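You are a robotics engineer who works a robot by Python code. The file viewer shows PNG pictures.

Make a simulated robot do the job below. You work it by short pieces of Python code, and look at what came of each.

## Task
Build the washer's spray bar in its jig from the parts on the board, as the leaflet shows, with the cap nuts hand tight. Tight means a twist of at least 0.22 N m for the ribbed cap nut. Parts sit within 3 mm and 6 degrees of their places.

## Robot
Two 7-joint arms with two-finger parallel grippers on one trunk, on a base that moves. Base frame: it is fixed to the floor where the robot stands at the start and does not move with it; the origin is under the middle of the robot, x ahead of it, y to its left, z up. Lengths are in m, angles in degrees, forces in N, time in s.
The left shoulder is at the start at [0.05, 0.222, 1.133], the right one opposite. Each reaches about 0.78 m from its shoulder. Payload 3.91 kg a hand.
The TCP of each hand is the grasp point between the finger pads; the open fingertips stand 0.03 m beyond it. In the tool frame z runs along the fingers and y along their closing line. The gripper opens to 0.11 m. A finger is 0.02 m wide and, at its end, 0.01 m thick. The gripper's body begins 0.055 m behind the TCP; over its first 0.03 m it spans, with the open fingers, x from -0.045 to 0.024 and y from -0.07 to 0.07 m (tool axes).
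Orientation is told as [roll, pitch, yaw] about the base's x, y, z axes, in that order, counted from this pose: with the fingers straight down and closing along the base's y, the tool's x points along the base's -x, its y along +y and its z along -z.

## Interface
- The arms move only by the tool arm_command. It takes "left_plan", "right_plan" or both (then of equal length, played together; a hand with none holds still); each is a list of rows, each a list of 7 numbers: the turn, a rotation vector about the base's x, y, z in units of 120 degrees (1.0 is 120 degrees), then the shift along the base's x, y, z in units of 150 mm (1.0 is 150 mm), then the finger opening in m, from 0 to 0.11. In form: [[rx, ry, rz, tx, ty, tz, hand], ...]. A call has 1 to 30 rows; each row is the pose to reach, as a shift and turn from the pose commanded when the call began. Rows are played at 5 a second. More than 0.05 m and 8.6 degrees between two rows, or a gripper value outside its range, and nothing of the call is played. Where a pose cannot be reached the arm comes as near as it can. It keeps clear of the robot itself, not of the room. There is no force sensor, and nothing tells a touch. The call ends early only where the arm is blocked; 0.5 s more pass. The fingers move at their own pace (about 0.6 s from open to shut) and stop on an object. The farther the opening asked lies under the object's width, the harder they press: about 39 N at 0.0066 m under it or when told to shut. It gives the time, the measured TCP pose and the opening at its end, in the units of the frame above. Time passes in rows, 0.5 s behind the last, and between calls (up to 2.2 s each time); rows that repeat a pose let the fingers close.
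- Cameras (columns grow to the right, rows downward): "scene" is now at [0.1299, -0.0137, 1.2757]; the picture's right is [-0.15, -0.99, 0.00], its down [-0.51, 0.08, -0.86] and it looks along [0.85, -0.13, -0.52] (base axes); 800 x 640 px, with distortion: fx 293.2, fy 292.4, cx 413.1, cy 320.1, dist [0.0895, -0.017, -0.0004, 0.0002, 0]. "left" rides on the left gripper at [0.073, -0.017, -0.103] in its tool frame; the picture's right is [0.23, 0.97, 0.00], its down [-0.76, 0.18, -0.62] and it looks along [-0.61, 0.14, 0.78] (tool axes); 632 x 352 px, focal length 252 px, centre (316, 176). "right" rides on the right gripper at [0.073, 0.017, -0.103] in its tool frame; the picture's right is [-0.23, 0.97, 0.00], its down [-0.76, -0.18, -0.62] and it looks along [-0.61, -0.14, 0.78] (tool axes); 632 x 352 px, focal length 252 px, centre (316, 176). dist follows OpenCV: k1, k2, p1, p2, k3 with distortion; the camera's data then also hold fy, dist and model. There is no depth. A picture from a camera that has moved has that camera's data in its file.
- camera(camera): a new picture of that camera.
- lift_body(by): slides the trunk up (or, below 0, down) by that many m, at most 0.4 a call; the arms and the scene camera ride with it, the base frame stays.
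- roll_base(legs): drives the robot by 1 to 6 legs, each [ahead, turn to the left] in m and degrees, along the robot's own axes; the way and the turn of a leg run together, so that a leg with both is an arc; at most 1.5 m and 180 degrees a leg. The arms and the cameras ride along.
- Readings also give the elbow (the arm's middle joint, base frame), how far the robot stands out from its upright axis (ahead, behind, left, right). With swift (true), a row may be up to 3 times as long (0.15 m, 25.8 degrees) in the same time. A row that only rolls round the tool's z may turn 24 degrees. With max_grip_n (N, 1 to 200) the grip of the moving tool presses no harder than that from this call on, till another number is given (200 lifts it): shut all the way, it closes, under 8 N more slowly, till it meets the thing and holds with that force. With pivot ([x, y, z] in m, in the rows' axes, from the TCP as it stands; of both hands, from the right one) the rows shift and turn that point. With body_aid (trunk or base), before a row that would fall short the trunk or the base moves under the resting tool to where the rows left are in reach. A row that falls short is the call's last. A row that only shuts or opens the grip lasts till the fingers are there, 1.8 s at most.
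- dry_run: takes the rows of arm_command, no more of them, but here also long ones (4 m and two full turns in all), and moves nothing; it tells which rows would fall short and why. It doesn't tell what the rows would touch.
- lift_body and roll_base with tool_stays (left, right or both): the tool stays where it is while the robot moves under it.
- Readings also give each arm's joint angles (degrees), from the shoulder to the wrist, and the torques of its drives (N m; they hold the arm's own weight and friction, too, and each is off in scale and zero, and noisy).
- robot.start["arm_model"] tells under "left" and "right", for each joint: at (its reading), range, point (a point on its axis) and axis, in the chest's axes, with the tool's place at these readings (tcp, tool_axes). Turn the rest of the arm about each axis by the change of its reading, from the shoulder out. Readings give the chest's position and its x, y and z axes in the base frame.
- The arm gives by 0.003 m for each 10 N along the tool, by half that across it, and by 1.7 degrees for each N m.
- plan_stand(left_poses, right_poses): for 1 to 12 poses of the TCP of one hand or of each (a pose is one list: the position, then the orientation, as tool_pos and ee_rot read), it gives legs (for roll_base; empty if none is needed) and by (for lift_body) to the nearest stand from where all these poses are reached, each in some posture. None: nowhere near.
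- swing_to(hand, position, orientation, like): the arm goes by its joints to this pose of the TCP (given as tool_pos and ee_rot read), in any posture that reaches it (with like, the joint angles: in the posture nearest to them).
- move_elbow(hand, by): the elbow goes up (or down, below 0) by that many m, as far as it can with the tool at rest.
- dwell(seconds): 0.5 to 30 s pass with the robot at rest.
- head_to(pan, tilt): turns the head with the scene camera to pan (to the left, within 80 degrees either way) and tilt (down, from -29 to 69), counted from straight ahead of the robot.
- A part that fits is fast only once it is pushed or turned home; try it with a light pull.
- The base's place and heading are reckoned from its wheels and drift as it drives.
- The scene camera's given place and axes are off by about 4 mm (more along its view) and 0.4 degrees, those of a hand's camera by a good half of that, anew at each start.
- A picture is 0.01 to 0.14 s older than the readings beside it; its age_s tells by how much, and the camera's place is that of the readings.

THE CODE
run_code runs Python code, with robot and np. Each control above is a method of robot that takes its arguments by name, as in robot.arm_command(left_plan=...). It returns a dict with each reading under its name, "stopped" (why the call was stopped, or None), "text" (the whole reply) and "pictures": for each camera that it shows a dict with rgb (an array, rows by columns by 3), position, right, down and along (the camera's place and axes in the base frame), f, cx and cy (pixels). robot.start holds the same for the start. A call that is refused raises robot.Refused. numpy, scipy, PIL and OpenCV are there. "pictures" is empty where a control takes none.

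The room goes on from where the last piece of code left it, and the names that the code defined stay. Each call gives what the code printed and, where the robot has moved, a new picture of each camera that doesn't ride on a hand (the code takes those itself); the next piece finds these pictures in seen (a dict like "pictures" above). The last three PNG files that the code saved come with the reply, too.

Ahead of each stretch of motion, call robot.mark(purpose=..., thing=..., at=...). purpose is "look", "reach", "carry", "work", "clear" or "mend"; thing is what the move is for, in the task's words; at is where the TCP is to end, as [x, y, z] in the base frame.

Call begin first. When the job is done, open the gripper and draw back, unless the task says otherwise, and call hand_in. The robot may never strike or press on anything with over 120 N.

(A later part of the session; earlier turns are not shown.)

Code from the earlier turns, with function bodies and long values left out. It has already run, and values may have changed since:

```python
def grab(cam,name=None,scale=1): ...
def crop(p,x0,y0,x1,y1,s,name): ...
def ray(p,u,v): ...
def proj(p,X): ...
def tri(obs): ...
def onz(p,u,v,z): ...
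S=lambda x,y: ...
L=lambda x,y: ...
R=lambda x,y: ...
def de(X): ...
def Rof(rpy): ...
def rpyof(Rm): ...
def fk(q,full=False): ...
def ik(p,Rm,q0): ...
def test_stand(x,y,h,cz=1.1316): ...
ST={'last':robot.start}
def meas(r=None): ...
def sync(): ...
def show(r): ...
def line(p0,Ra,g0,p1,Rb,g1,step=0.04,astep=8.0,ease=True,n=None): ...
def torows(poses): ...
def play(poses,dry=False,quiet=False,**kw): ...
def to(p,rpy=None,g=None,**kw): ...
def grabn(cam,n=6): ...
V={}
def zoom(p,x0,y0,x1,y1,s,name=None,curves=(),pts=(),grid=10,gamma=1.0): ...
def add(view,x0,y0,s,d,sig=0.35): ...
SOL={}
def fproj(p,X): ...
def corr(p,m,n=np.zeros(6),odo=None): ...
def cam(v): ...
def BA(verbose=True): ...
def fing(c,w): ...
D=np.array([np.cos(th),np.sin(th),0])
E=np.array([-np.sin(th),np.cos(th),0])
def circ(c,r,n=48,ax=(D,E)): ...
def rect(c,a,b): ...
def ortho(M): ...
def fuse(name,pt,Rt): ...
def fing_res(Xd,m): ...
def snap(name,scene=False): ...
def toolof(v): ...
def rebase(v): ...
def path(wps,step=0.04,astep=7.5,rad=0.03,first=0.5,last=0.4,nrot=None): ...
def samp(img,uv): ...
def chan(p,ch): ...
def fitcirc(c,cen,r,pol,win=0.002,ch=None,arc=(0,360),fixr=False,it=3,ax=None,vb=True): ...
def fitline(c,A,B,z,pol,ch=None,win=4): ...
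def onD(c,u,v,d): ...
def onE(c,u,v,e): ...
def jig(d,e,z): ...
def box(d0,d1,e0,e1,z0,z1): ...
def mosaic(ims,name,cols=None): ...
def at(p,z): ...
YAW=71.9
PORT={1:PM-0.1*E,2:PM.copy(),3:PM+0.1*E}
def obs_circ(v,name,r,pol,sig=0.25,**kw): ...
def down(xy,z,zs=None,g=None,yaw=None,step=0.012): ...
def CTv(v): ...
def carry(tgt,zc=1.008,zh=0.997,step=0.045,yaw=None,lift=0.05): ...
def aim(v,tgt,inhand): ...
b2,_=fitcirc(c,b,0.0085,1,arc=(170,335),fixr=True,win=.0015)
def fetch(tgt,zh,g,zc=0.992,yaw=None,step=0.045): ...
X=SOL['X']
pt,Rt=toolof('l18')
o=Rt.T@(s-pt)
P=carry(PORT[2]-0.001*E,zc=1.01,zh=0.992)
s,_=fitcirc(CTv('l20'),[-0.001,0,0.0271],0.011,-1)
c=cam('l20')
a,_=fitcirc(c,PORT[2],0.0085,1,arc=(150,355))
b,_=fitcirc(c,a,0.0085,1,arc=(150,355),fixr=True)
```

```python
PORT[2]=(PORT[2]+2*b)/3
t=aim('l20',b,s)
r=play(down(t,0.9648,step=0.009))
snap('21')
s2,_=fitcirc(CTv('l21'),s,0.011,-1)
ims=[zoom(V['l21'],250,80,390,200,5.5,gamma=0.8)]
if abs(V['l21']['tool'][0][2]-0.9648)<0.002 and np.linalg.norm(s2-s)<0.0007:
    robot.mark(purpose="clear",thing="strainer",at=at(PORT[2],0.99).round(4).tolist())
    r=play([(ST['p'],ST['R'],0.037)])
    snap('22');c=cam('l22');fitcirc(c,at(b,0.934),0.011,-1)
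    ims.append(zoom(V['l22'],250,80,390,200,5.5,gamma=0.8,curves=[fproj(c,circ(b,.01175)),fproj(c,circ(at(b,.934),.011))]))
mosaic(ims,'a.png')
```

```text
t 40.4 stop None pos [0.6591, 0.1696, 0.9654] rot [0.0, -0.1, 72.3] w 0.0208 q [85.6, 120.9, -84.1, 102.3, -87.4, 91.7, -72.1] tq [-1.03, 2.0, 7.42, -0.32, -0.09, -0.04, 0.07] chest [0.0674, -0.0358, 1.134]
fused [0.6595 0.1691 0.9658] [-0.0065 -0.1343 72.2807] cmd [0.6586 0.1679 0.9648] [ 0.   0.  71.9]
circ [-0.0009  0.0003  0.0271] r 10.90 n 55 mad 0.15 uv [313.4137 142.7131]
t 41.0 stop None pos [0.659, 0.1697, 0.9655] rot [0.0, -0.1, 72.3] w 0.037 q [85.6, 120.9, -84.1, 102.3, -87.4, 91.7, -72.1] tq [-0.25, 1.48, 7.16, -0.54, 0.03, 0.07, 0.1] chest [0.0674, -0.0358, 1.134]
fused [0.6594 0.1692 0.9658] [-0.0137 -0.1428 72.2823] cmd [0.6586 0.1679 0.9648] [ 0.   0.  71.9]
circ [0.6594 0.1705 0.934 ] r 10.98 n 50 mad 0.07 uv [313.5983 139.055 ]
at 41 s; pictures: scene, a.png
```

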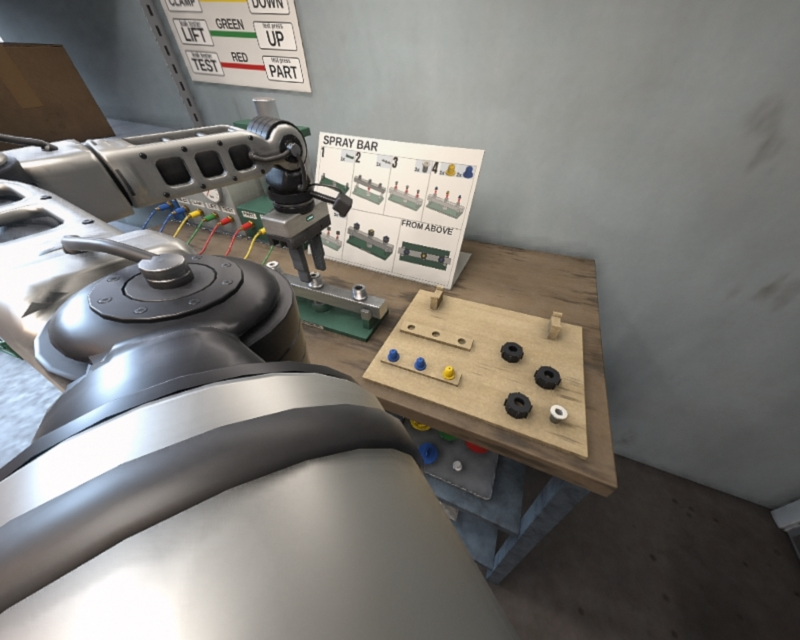

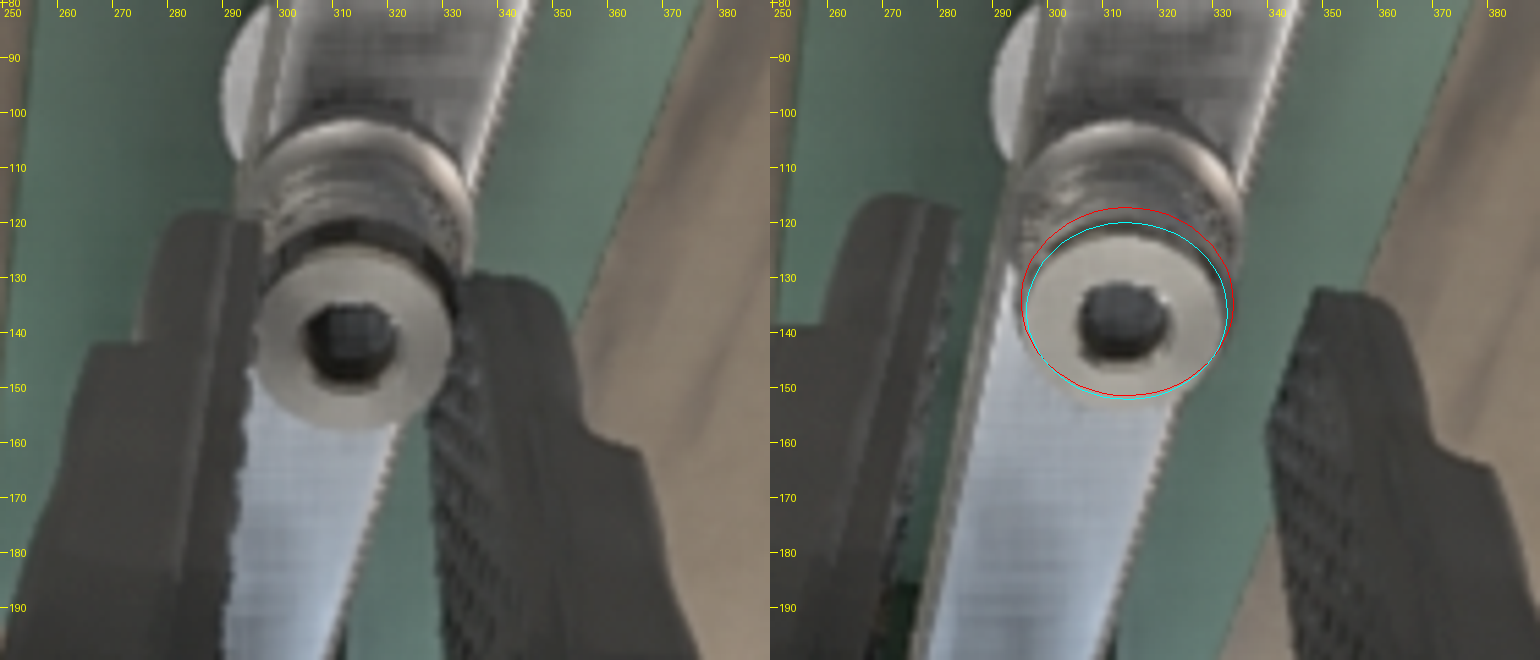

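```python
robot.mark(purpose="reach",thing="strainer",at=at(X['str1'],0.897).round(4).tolist())
P=fetch(X['str1'],0.922,0.037);print(len(P));r=play(P)
snap('23',True)
c=cam('l23');a,ra=fitcirc(c,X['str1'],0.011,-1,win=0.003)
ims=[zoom(V['l23'],200,40,440,240,3.3,gamma=0.8,grid=20,pts=[fproj(c,X[k])[0] for k in X])]
if np.linalg.norm(a-X['str1'])<0.003 and abs(ra-0.0109)<0.0003:
    rebase('l23')
    r=play(down(a,0.8968))
    snap('24')
    c=cam('l24');s,_=fitcirc(c,a,0.011,-1);pt,Rt=toolof('l24');o=Rt.T@(s-pt);print('in tool',o)
    if abs(o[1])<0.001 and abs(o[0])<0.002:
        r=play([(ST['p'],ST['R'],0.0)],max_grip_n=15)
        snap('25');s,_=fitcirc(CTv('l25'),[o[0],0,o[2]],0.011,-1)
        ims.append(zoom(V['l25'],250,80,390,200,5.5,gamma=0.8))
mosaic(ims,'a.png')
```

```text
14
t 44.2 stop None pos [0.4263, -0.2549, 0.9223] rot [0.0, 0.0, 72.3] w 0.037 q [80.2, 46.2, -82.4, 116.3, -95.9, 93.4, 15.8] tq [6.65, 1.89, 6.59, 0.33, -0.07, -0.11, 0.1] chest [0.0688, -0.036, 1.1313]
fused [ 0.426  -0.2552  0.9225] [ 0.0142  0.0253 72.2377] cmd [ 0.4262 -0.256   0.922 ] [ 0.   0.  71.9]
circ [ 0.4269 -0.2559  0.8703] r 10.93 n 72 mad 0.05 uv [311.9849 121.1161]
t 45.5 stop None pos [0.4272, -0.2553, 0.8966] rot [-0.1, 0.1, 71.8] w 0.037 q [77.3, 46.1, -84.1, 115.4, -99.3, 90.7, 14.6] tq [6.46, 1.43, 6.57, 0.18, -0.09, -0.07, 0.14] chest [0.0688, -0.0361, 1.1313]
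fused [ 0.4275 -0.2554  0.8963] [ 0.006   0.062  71.7309] cmd [ 0.4269 -0.2559  0.8968] [ 0.   0.  71.9]
circ [ 0.4269 -0.2558  0.8703] r 10.84 n 67 mad 0.07 uv [314.1768 141.5119]
in tool [0.0006 0.0004 0.026 ]
t 46.7 stop None pos [0.4272, -0.2552, 0.8965] rot [-0.1, 0.1, 71.8] w 0.0207 q [77.3, 46.1, -84.1, 115.4, -99.3, 90.7, 14.6] tq [6.89, 1.13, 6.69, 0.26, -0.01, 0.01, 0.15] chest [0.0688, -0.0361, 1.1313]
fused [ 0.4275 -0.2553  0.8962] [ 0.0104  0.0568 71.7353] cmd [ 0.4269 -0.2559  0.8968] [ 0.   0.  71.9]
circ [0.0003 0.0001 0.026 ] r 10.91 n 67 mad 0.10 uv [313.6756 141.8166]
at 47 s; pictures: scene, a.png
```

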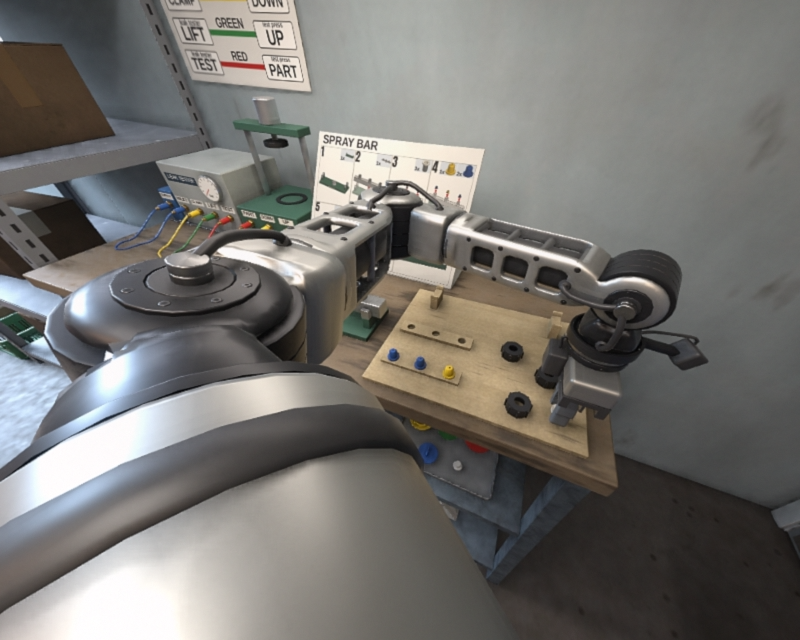

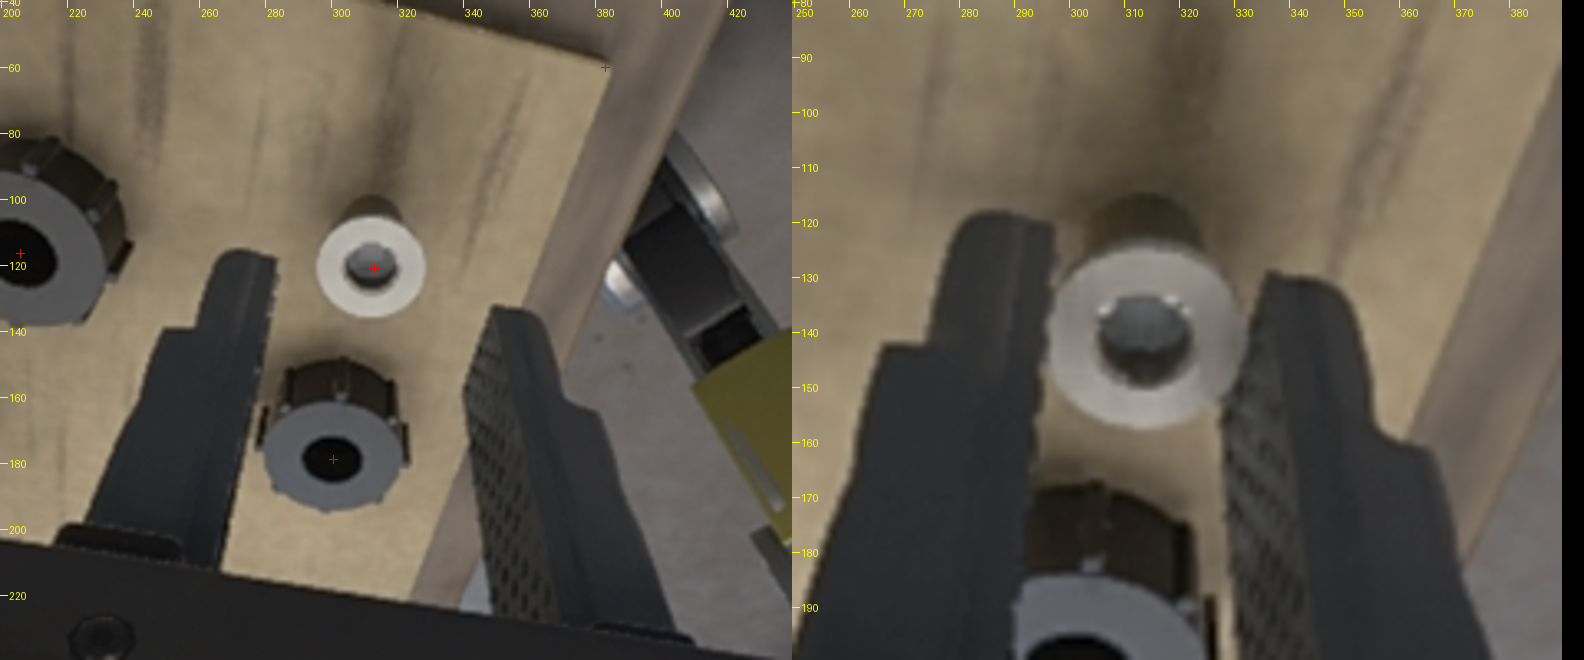

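```python
PORT[1]=PORT[2]-0.1*E
robot.mark(purpose="carry",thing="strainer",at=at(PORT[1],0.965).round(4).tolist())
P=carry(PORT[1],zc=1.008,zh=0.991);print(len(P));r=play(P)
snap('26',True)
s,_=fitcirc(CTv('l26'),s,0.011,-1)
c=cam('l26');a,_=fitcirc(c,PORT[1],0.0085,1,arc=(150,355));b,_=fitcirc(c,a,0.0085,1,arc=(150,355),fixr=True)
print('shift D,E',(b-PORT[1])@D,(b-PORT[1])@E)
zoom(V['l26'],230,50,400,220,7,'a.png',gamma=0.8,curves=[fproj(c,circ(b,rr)) for rr in(.0085,.01175)])
```

```text
12
t 49.8 stop None pos [0.6271, 0.0742, 0.991] rot [-0.1, 0.1, 71.8] w 0.0207 q [86.5, 112.8, -78.7, 113.8, -85.4, 96.7, -52.7] tq [-0.02, 1.42, 7.47, -0.66, -0.05, 0.14, 0.07] chest [0.0686, -0.036, 1.1358]
fused [0.6275 0.0734 0.9911] [-0.0422  0.1064 71.7441] cmd [0.6274 0.0738 0.991 ] [ 0.   0.  71.9]
circ [0.0004 0.0002 0.026 ] r 10.83 n 56 mad 0.12 uv [313.8568 141.7402]
circ [0.6283 0.0744 0.932 ] r 8.71 n 72 mad 0.19 uv [312.6419 119.0691]
circ [0.6282 0.0741 0.932 ] r 8.50 n 72 mad 0.22 uv [312.6994 118.7649]
shift D,E 0.0006472784048578829 0.0005514671214322726
at 50 s; pictures: scene, a.png
```

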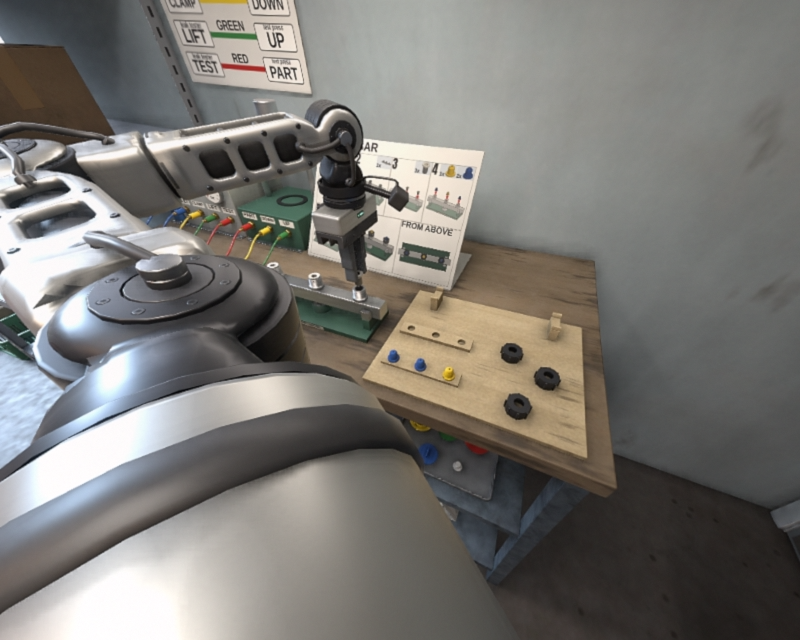

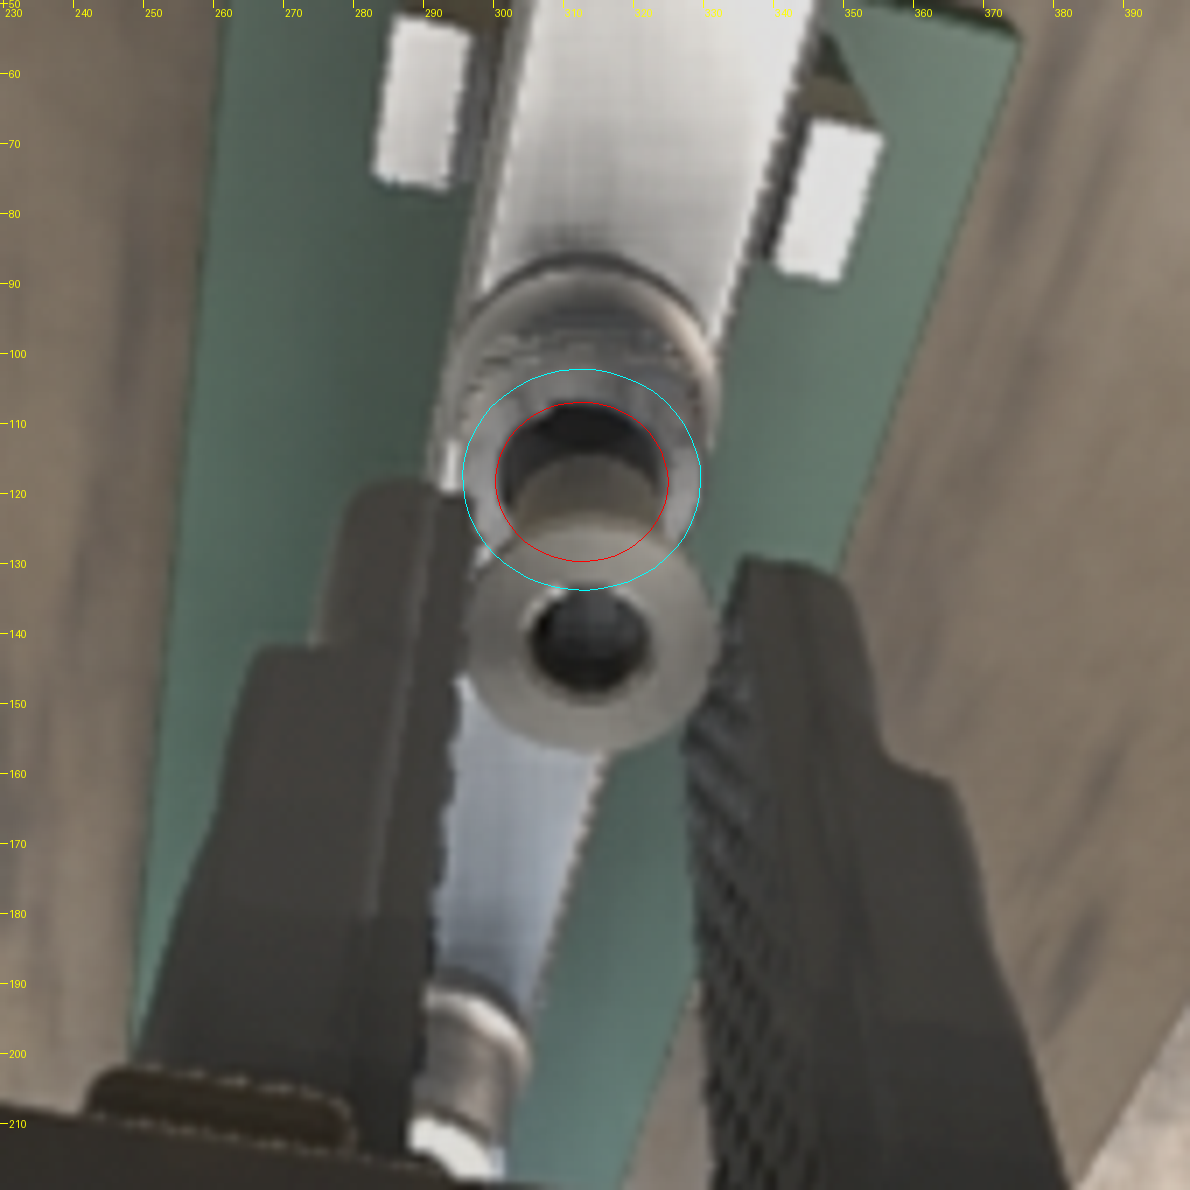

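```python
PORT[1]=(PORT[1]+b)/2
t=aim('l26',b,s)
r=play(down(t,0.9648,step=0.009))
snap('27')
s2,_=fitcirc(CTv('l27'),s,0.011,-1)
ims=[zoom(V['l27'],250,80,390,200,5.5,gamma=0.8)]
if abs(V['l27']['tool'][0][2]-0.9648)<0.002 and np.linalg.norm(s2-s)<0.0007:
    robot.mark(purpose="clear",thing="strainer",at=at(PORT[1],0.99).round(4).tolist())
    r=play([(ST['p'],ST['R'],0.037)])
    snap('28');c=cam('l28');fitcirc(c,at(b,0.934),0.011,-1)
    ims.append(zoom(V['l28'],250,80,390,200,5.5,gamma=0.8,curves=[fproj(c,circ(b,.01175)),fproj(c,circ(at(b,.934),.011))]))
mosaic(ims,'a.png')
```

```text
t 51.0 stop None pos [0.6281, 0.0747, 0.9656] rot [-0.1, 0.1, 71.8] w 0.0207 q [84.6, 113.3, -82.7, 114.0, -87.0, 91.2, -53.2] tq [0.3, 1.26, 6.78, -0.68, -0.13, -0.11, 0.14] chest [0.0685, -0.0361, 1.1356]
fused [0.6289 0.0743 0.965 ] [-0.0435  0.0937 71.7432] cmd [0.6286 0.0744 0.9648] [ 0.   0.  71.9]
circ [0.0007 0.0002 0.026 ] r 10.84 n 53 mad 0.35 uv [314.002  141.2872]
t 51.5 stop None pos [0.6281, 0.0746, 0.9654] rot [0.0, 0.2, 72.1] w 0.0368 q [84.5, 113.2, -82.6, 114.0, -87.0, 91.2, -52.9] tq [0.04, 1.96, 7.52, -0.5, 0.0, -0.03, 0.05] chest [0.0686, -0.0361, 1.1356]
fused [0.6285 0.0742 0.9653] [ 0.019   0.1167 72.0096] cmd [0.6286 0.0744 0.9648] [ 0.   0.  71.9]
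circ [0.6281 0.0743 0.934 ] r 11.02 n 52 mad 0.12 uv [313.9838 137.898 ]
at 52 s; pictures: scene, a.png
```

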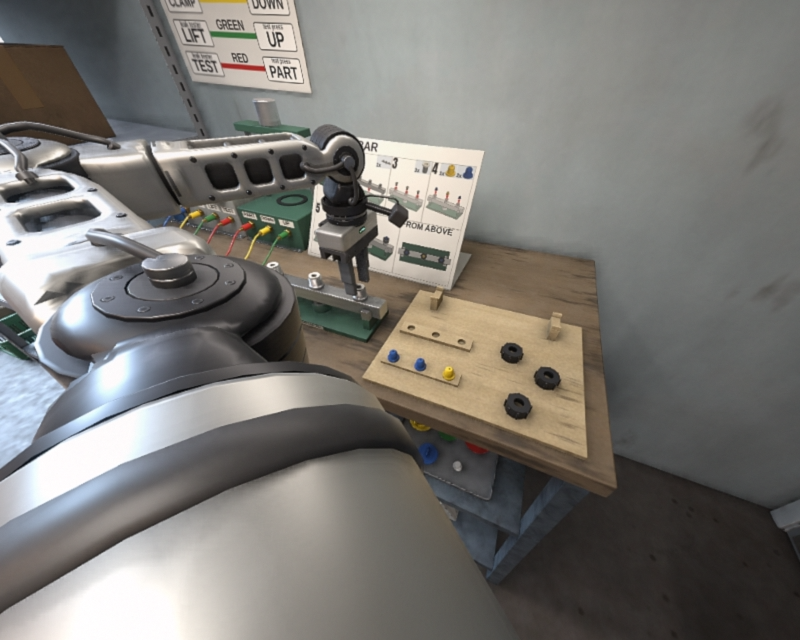

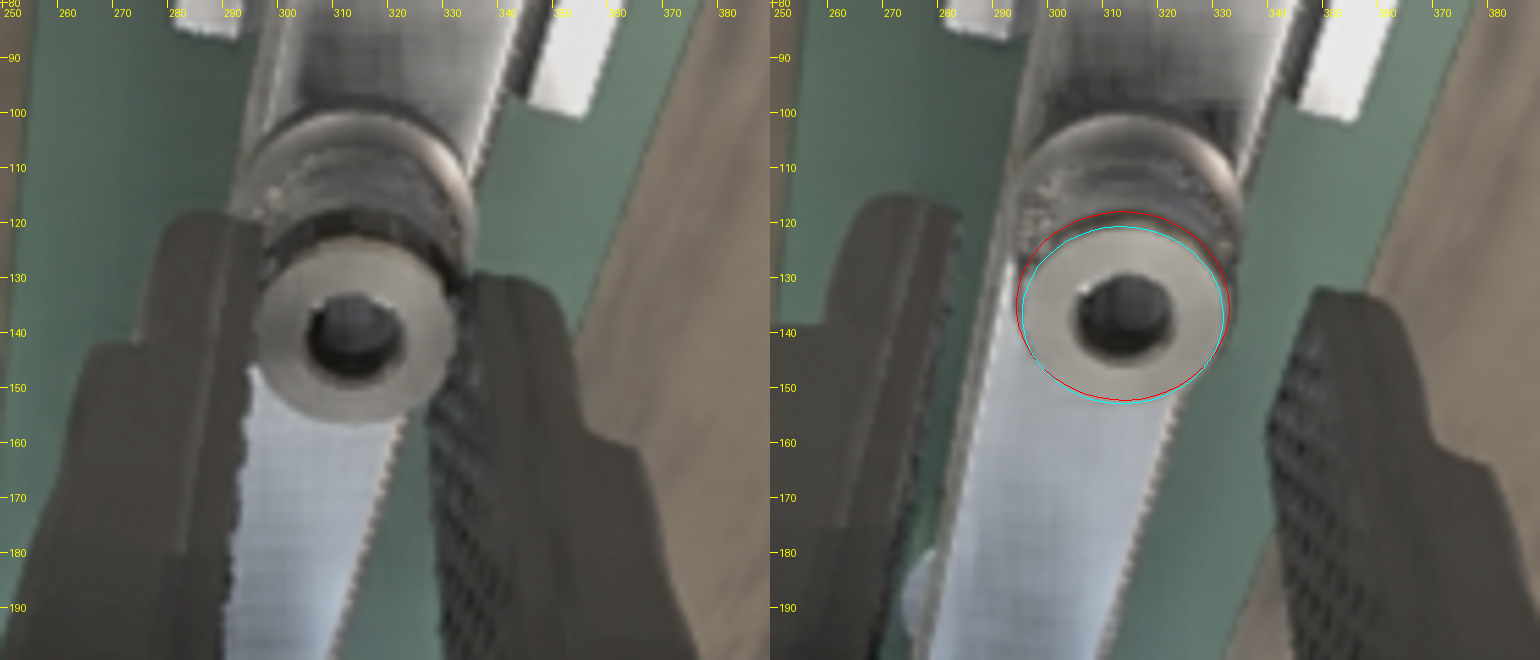

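```python
robot.mark(purpose="reach",thing="blue nozzle",at=at(X['blue2'],0.892).round(4).tolist())
p=ST['p'];t=X['blue2']
P=path([(at(p,0.985),None,None),(at(p+(t-p)*0.5,0.98),None,None),(at(t,0.945),[0,0,YAW],0.032),(at(t,0.918),None,None)],step=0.04,rad=0.025,first=.35,last=.35);print(len(P));r=play(P)
snap('29',True)
c=cam('l29');y=X['blue2']
mod=[circ(y,.005),circ(at(y,.8555),.011),circ(at(y,.8575),.011),circ(at(y,.8575),.007)]
mosaic([zoom(V['l29'],260,20,370,170,7,gamma=0.7,curves=[fproj(c,m) for m in mod]),zoom(V['l29'],260,20,370,170,7,gamma=0.7)],'a.png')
```

```text
6
t 53.4 stop None pos [0.5264, -0.0014, 0.9191] rot [0.0, 0.3, 72.1] w 0.0327 q [76.7, 107.5, -84.2, 136.1, -92.2, 82.1, -24.9] tq [0.92, 3.54, 5.08, -0.09, -0.09, -0.06, 0.15] chest [0.0692, -0.0347, 1.1301]
fused [ 0.527  -0.0018  0.9186] [-0.0054  0.2167 72.095 ] cmd [ 0.526  -0.0018  0.918 ] [ 0.   0.  71.9]
at 53 s; pictures: scene, a.png
```

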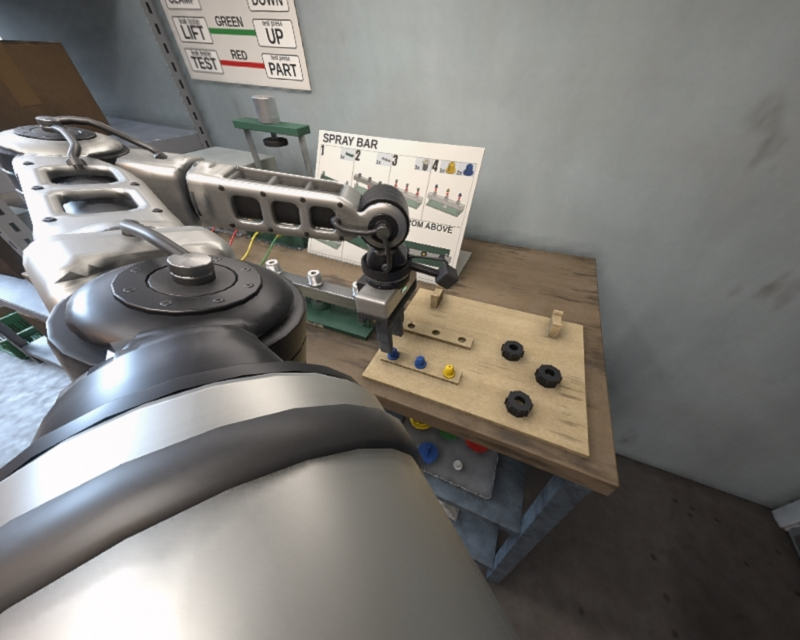

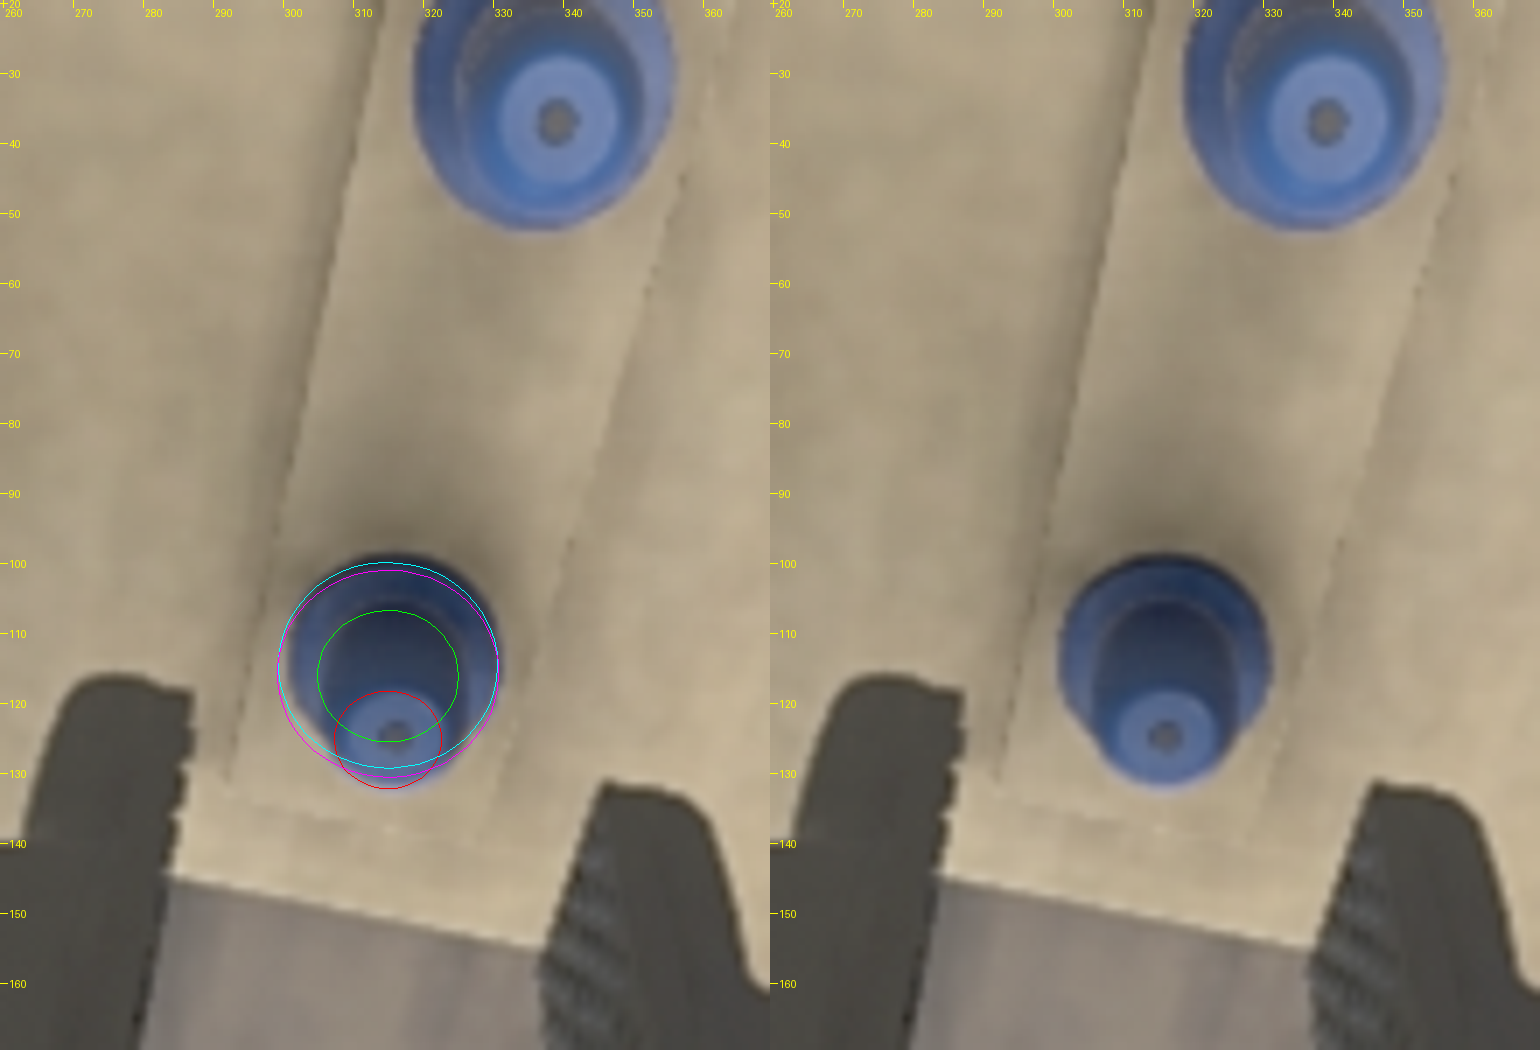

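```python
add('l29',260,20,7,dict(blue2=(396,738),blue1=(557,122)),0.2)
BA(verbose=['blue2','blue1','yel']);X=SOL['X']
BL=[1,0,-1]
c=cam('l29')
for z in(0.8535,0.8555): fitcirc(c,at(X['blue2'],z),0.011,1,arc=(170,335),ch=BL)
rebase('l29')
r=play(down(X['blue2'],0.8915))
snap('30')
c=cam('l30');s,_=fitcirc(c,X['blue2'],0.005,-1,win=0.001,arc=(170,335),fixr=True);pt,Rt=toolof('l30');o=Rt.T@(s-pt);print('in tool',o)
zoom(V['l30'],260,90,370,190,10,'a.png',gamma=0.7,curves=[fproj(c,circ(s,.005))])
```

```text
cost 77.14712355139469 n 215
s [-1.5276  1.3962 -0.3896] [ 0.3385  0.1638 -0.2445] sd [1.5178 1.6261 1.273 ]
l [ 1.621  -1.1448 -0.2745] [ 0.2576  0.1765 -0.0355] sd [0.3039 0.4859 1.4304]
r [1.3696 0.3753 0.5106] [-0.135   0.0218  0.0995] sd [1.2681 1.4502 1.6731]
odo [-1.1822 -0.3965] 1.1796944234694742
blue1 [ 0.5092 -0.0518  0.871 ] [0.4 0.8 1.3] {'s0': [0.2, 0.1], 's3': [0.2, 0.0], 'l3': [-0.1, 0.1], 'r0': [0.2, 0.6], 'l4': [0.1, 0.4], 's6': [0.1, 0.0], 's8': [0.0, 0.1], 'l29': [0.0, -0.0]}
blue2 [ 0.5254 -0.002   0.8711] [0.4 0.8 1.3] {'s0': [-0.1, 0.1], 's3': [-0.1, -0.0], 'l0': [-1.0, -0.4], 'r0': [0.1, -0.1], 's6': [-0.0, 0.1], 's8': [-0.0, 0.2], 'l29': [-0.1, 0.0]}
yel [ 0.4932 -0.1011  0.8713] [0.4 0.8 1.3] {'s0': [-0.1, 0.1], 's3': [-0.1, -0.3], 'l3': [-0.1, -0.1], 'l0': [0.3, -0.4], 'r0': [-0.2, -0.2], 'l4': [-0.0, -0.0], 'l5': [0.0, -0.1], 's6': [-0.1, -0.1], 's8': [-0.0, 0.1]}
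circ [ 0.5256 -0.0016  0.8535] r 10.81 n 72 mad 0.06 uv [315.7882 114.0807]
circ [ 0.5255 -0.0025  0.8555] r 10.68 n 72 mad 0.05 uv [315.7885 114.0804]
t 54.7 stop None pos [0.5256, -0.002, 0.8909] rot [0.1, -0.3, 72.2] w 0.0327 q [73.3, 105.9, -88.1, 135.5, -97.0, 77.2, -23.4] tq [0.69, 2.74, 5.46, 0.01, -0.12, -0.1, 0.07] chest [0.0691, -0.0347, 1.1301]
fused [ 0.5261 -0.0022  0.8906] [ 0.0881 -0.2429 72.1519] cmd [ 0.5254 -0.002   0.8915] [ 0.   0.  71.9]
circ [ 0.5256 -0.0018  0.8711] r 5.00 n 72 mad 0.10 uv [314.0457 148.5649]
in tool [-0.0001  0.0005  0.0194]
at 55 s; pictures: scene, a.png
```

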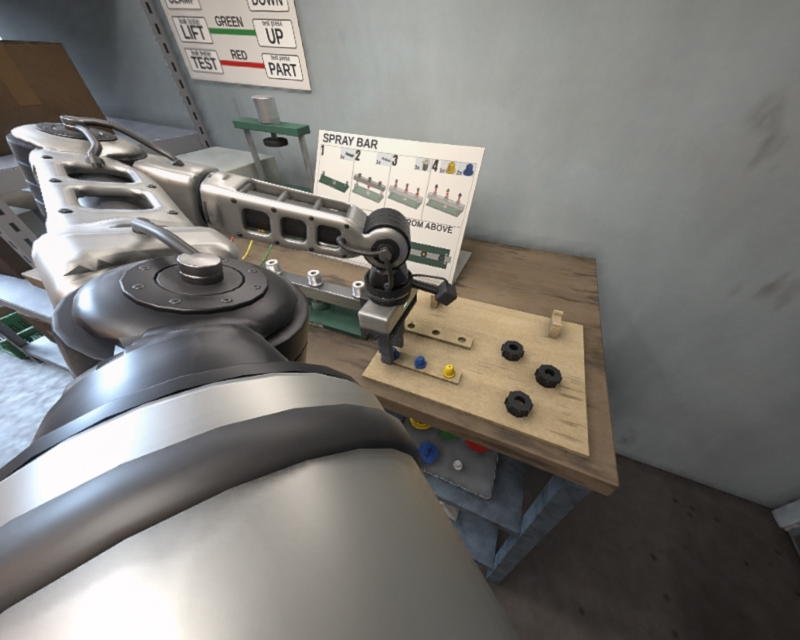

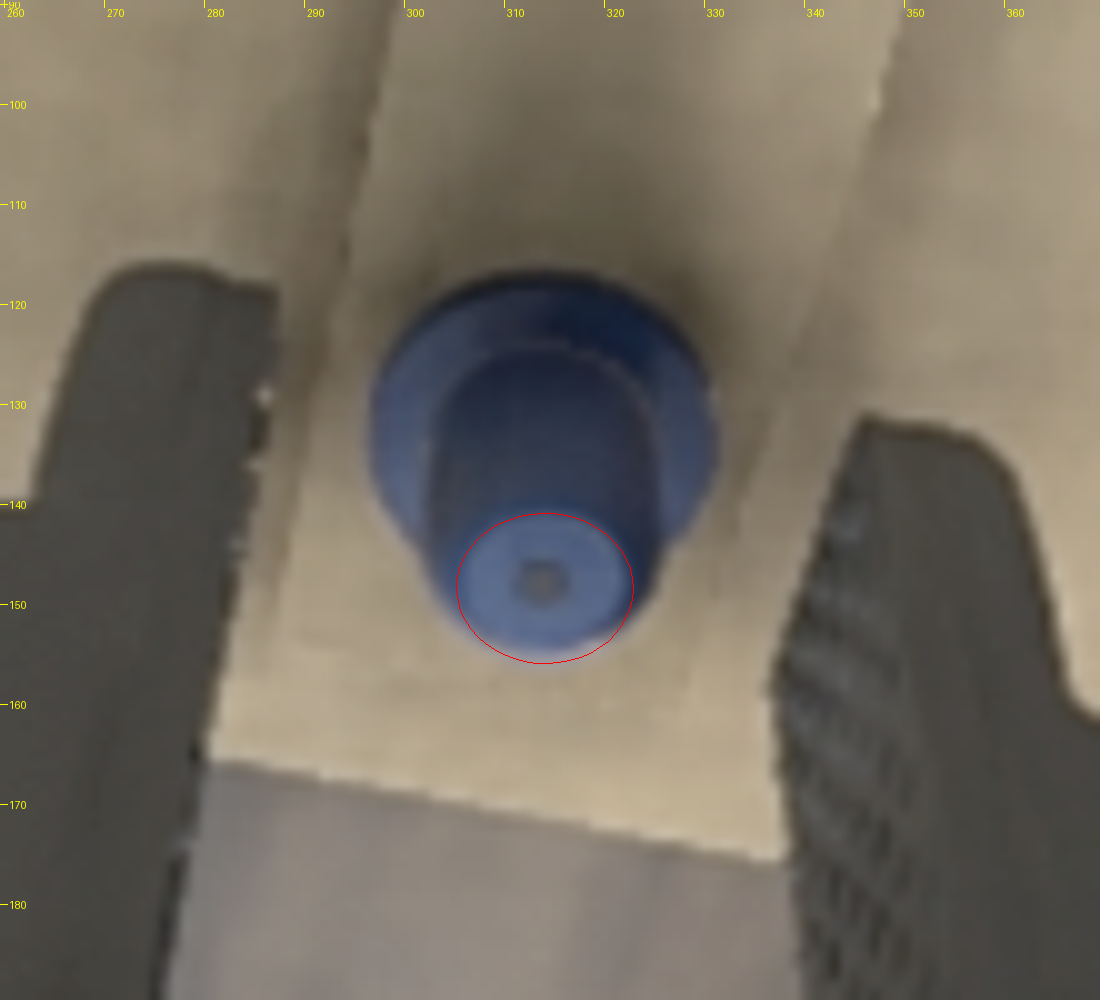

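```python
r=play([(ST['p'],ST['R'],0.0)],max_grip_n=15)
snap('31')
ims=[zoom(V['l31'],260,80,370,190,7,gamma=0.7)]
if 0.011<r['left_grip_width']<0.016:
    robot.mark(purpose="carry",thing="blue nozzle",at=at(PORT[3],0.970).round(4).tolist())
    P=carry(PORT[3],zc=1.008,zh=0.998,lift=0.06);print(len(P));r=play(P)
    snap('32',True)
    c=cam('l32')
    ims.append(zoom(V['l32'],260,80,370,190,7,gamma=0.7,curves=[fproj(c,circ(at(PORT[3],.934),rr)) for rr in(.005,.011)]))
    zoom(V['s32'],240,210,330,300,10,'b.png',gamma=.7)
mosaic(ims,'a.png')
```

```text
t 56.4 stop None pos [0.5257, -0.002, 0.8907] rot [0.1, -0.3, 72.2] w 0.0133 q [73.3, 105.9, -88.1, 135.4, -97.0, 77.2, -23.4] tq [0.79, 3.31, 5.71, 0.27, -0.04, 0.01, 0.1] chest [0.0692, -0.0347, 1.1301]
fused [ 0.5262 -0.0022  0.8904] [ 0.0878 -0.2449 72.1543] cmd [ 0.5254 -0.002   0.8915] [ 0.   0.  71.9]
11
t 59.1 stop None pos [0.6886, 0.2649, 0.9972] rot [-0.1, -0.2, 71.7] w 0.0132 q [83.0, 121.9, -77.2, 82.9, -87.4, 97.2, -92.9] tq [-1.51, 2.55, 6.62, -0.56, -0.04, -0.09, 0.11] chest [0.0687, -0.0356, 1.1293]
fused [0.6888 0.2644 0.9968] [-0.0541 -0.2553 71.6287] cmd [0.69  0.264 0.998] [ 0.   0.  71.9]
at 59 s; pictures: scene, b.png, a.png
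```

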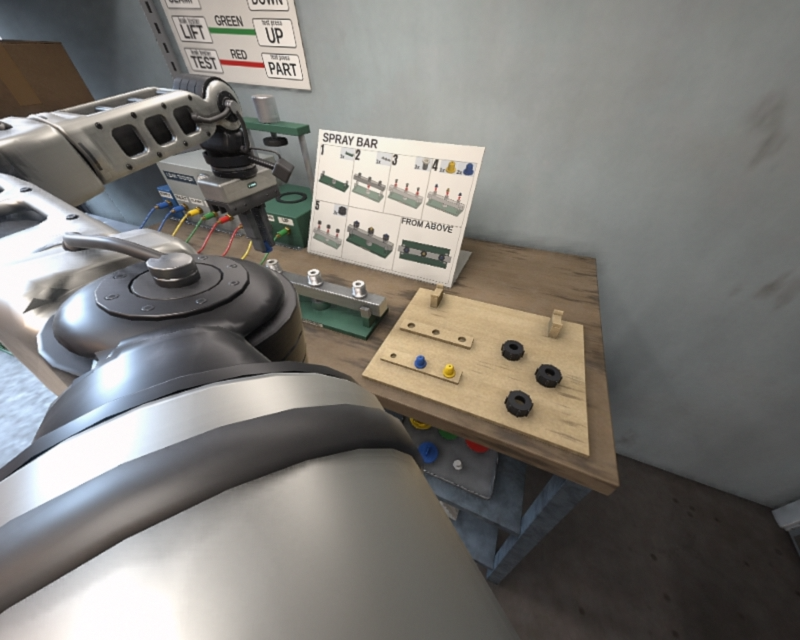

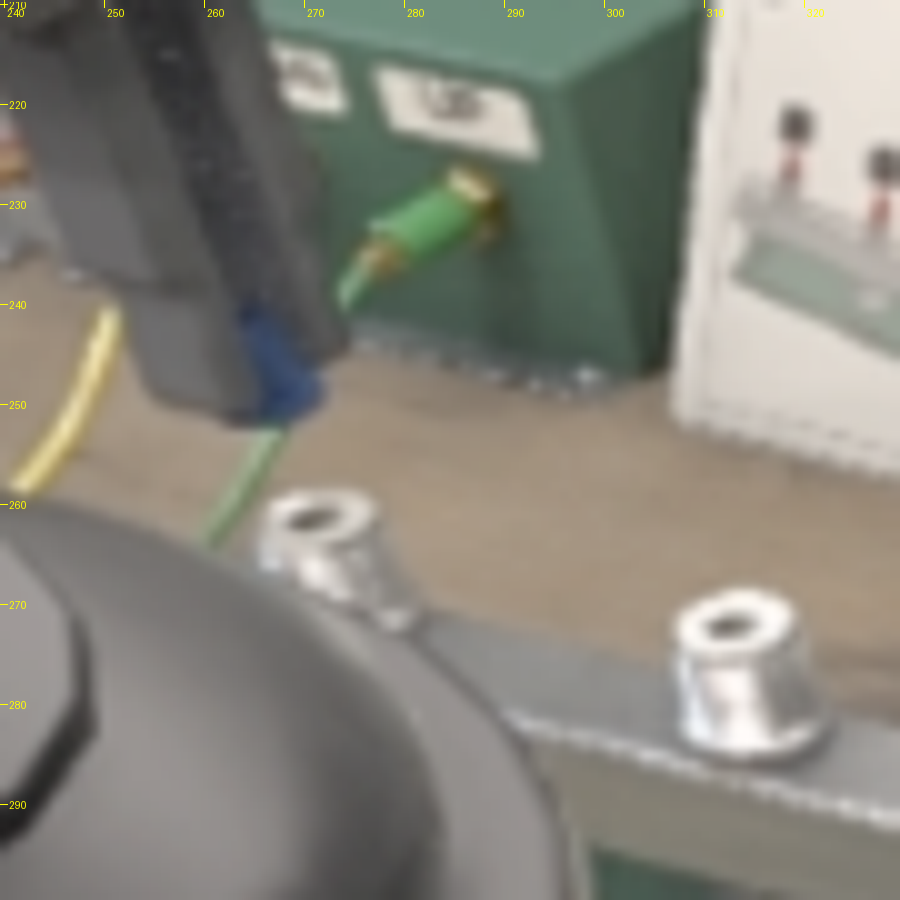

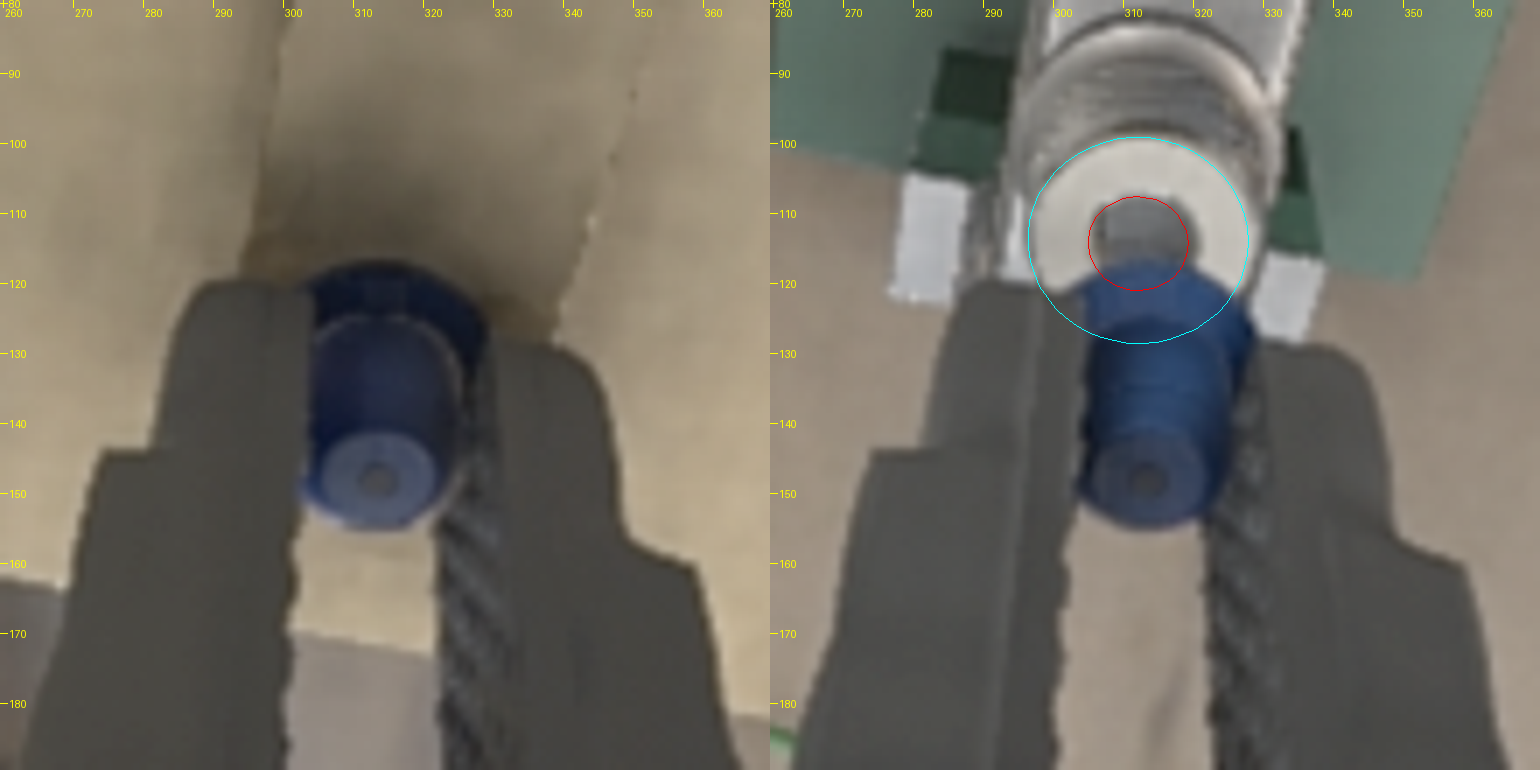

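```python
ct=CTv('l32');s=onz(ct,313.4,148.3,0.0194);print('top in hand',s)
ct['rgb']=V['l32']['rgb'];sf,_=fitcirc(ct,[s[0],s[1],0.036],0.0108,1,arc=(-45,45),fixr=True,ch=BL,win=.0015)
c=cam('l32');b,_=fitcirc(c,at(PORT[3],.934),0.011,-1,arc=(140,365),win=.0015);b1,_=fitcirc(c,b,0.005,1,arc=(160,345),win=.0012)
print('shift',(b-PORT[3])@D,(b-PORT[3])@E)
t=aim('l32',(b+b1)/2,(s+sf)/2)
r=play(down(t,0.980,step=0.012))
snap('33')
c=cam('l33');b2,_=fitcirc(c,b,0.0109,-1,arc=(180,325),win=.0015,fixr=True);pt,Rt=toolof('l33');print('strainer in tool',Rt.T@(b2-pt))
zoom(V['l33'],260,80,370,190,9,'a.png',gamma=0.7,curves=[fproj(c,circ(b2,rr)) for rr in(.011,)])
```

```text
top in hand [-0.      0.0001  0.0194]
circ [ 0.0003 -0.0003  0.036 ] r 10.80 n 72 mad 0.13 uv [313.0678 133.3811]
circ [0.6895 0.2641 0.934 ] r 10.98 n 70 mad 0.09 uv [312.8923 114.5267]
circ [0.6894 0.2644 0.934 ] r 5.72 n 72 mad 0.15 uv [313.0063 114.9521]
shift -0.000497617516996671 -9.173514373382976e-05
t 59.9 stop None pos [0.6889, 0.2647, 0.9814] rot [0.0, -0.2, 72.2] w 0.0132 q [83.4, 122.2, -80.6, 83.5, -87.2, 94.1, -92.1] tq [-1.27, 2.05, 7.16, -0.51, -0.03, -0.07, 0.13] chest [0.0688, -0.0356, 1.1293]
fused [0.6895 0.2638 0.9805] [-0.0814 -0.2077 72.1381] cmd [0.6894 0.2644 0.98  ] [ 0.   0.  71.9]
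circ [0.69   0.2635 0.934 ] r 10.90 n 71 mad 0.11 uv [312.8425 125.3904]
strainer in tool [ 0.0003 -0.0005  0.0465]
at 60 s; pictures: scene, a.png
```

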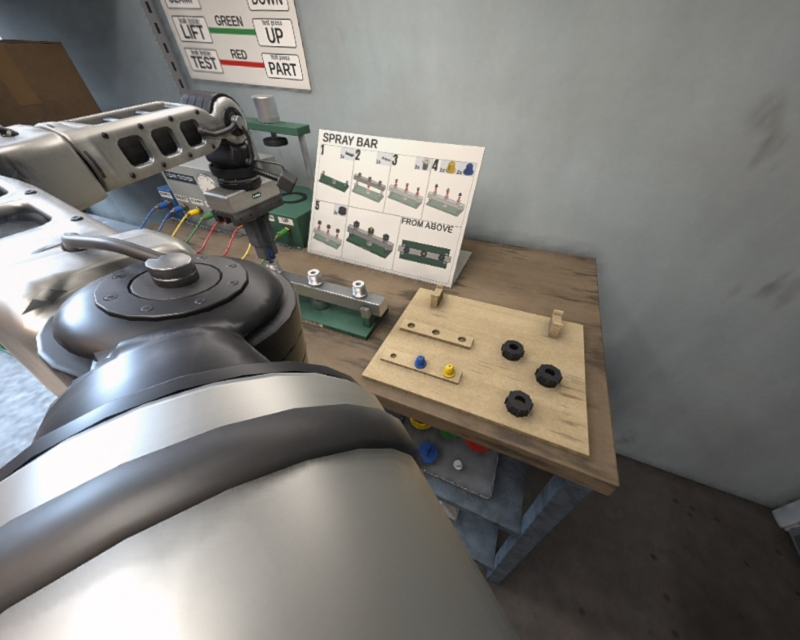

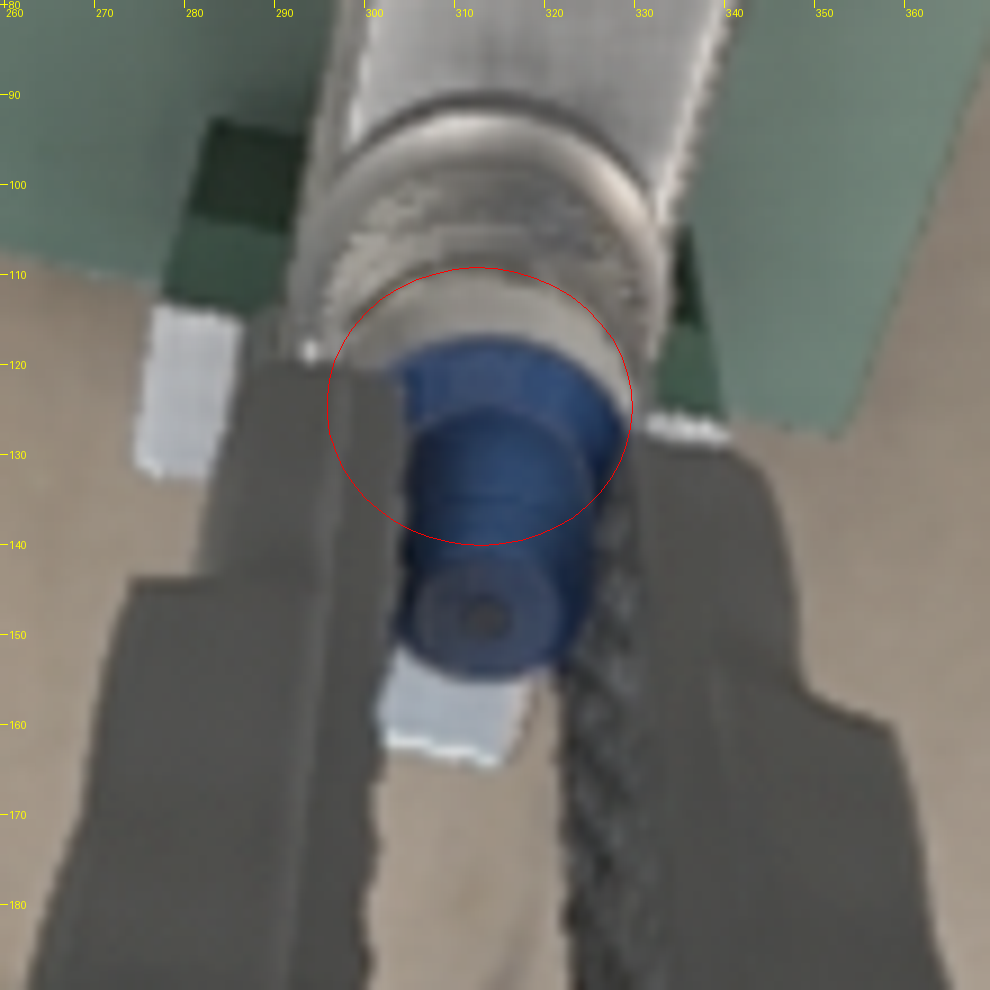

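```python
p=ST['p']+0.0003*D
r=play([(at(p,z),ST['R'],0.0) for z in(0.976,0.972,0.9682)])
snap('34')
zoom(V['l34'],260,80,370,190,9,'a.png',gamma=0.7)
```

```text
t 60.8 stop None pos [0.6892, 0.2644, 0.971] rot [-0.1, -0.3, 72.2] w 0.0132 q [83.6, 122.1, -82.4, 83.4, -87.1, 92.5, -92.2] tq [-2.14, 1.48, 4.91, -0.26, 0.03, -0.25, 0.12] chest [0.0676, -0.0358, 1.1291]
fused [0.6896 0.2636 0.9714] [-0.1099 -0.3209 72.1955] cmd [0.6897 0.2643 0.9682] [ 0.   0.  71.9]
at 61 s; pictures: scene, a.png
```

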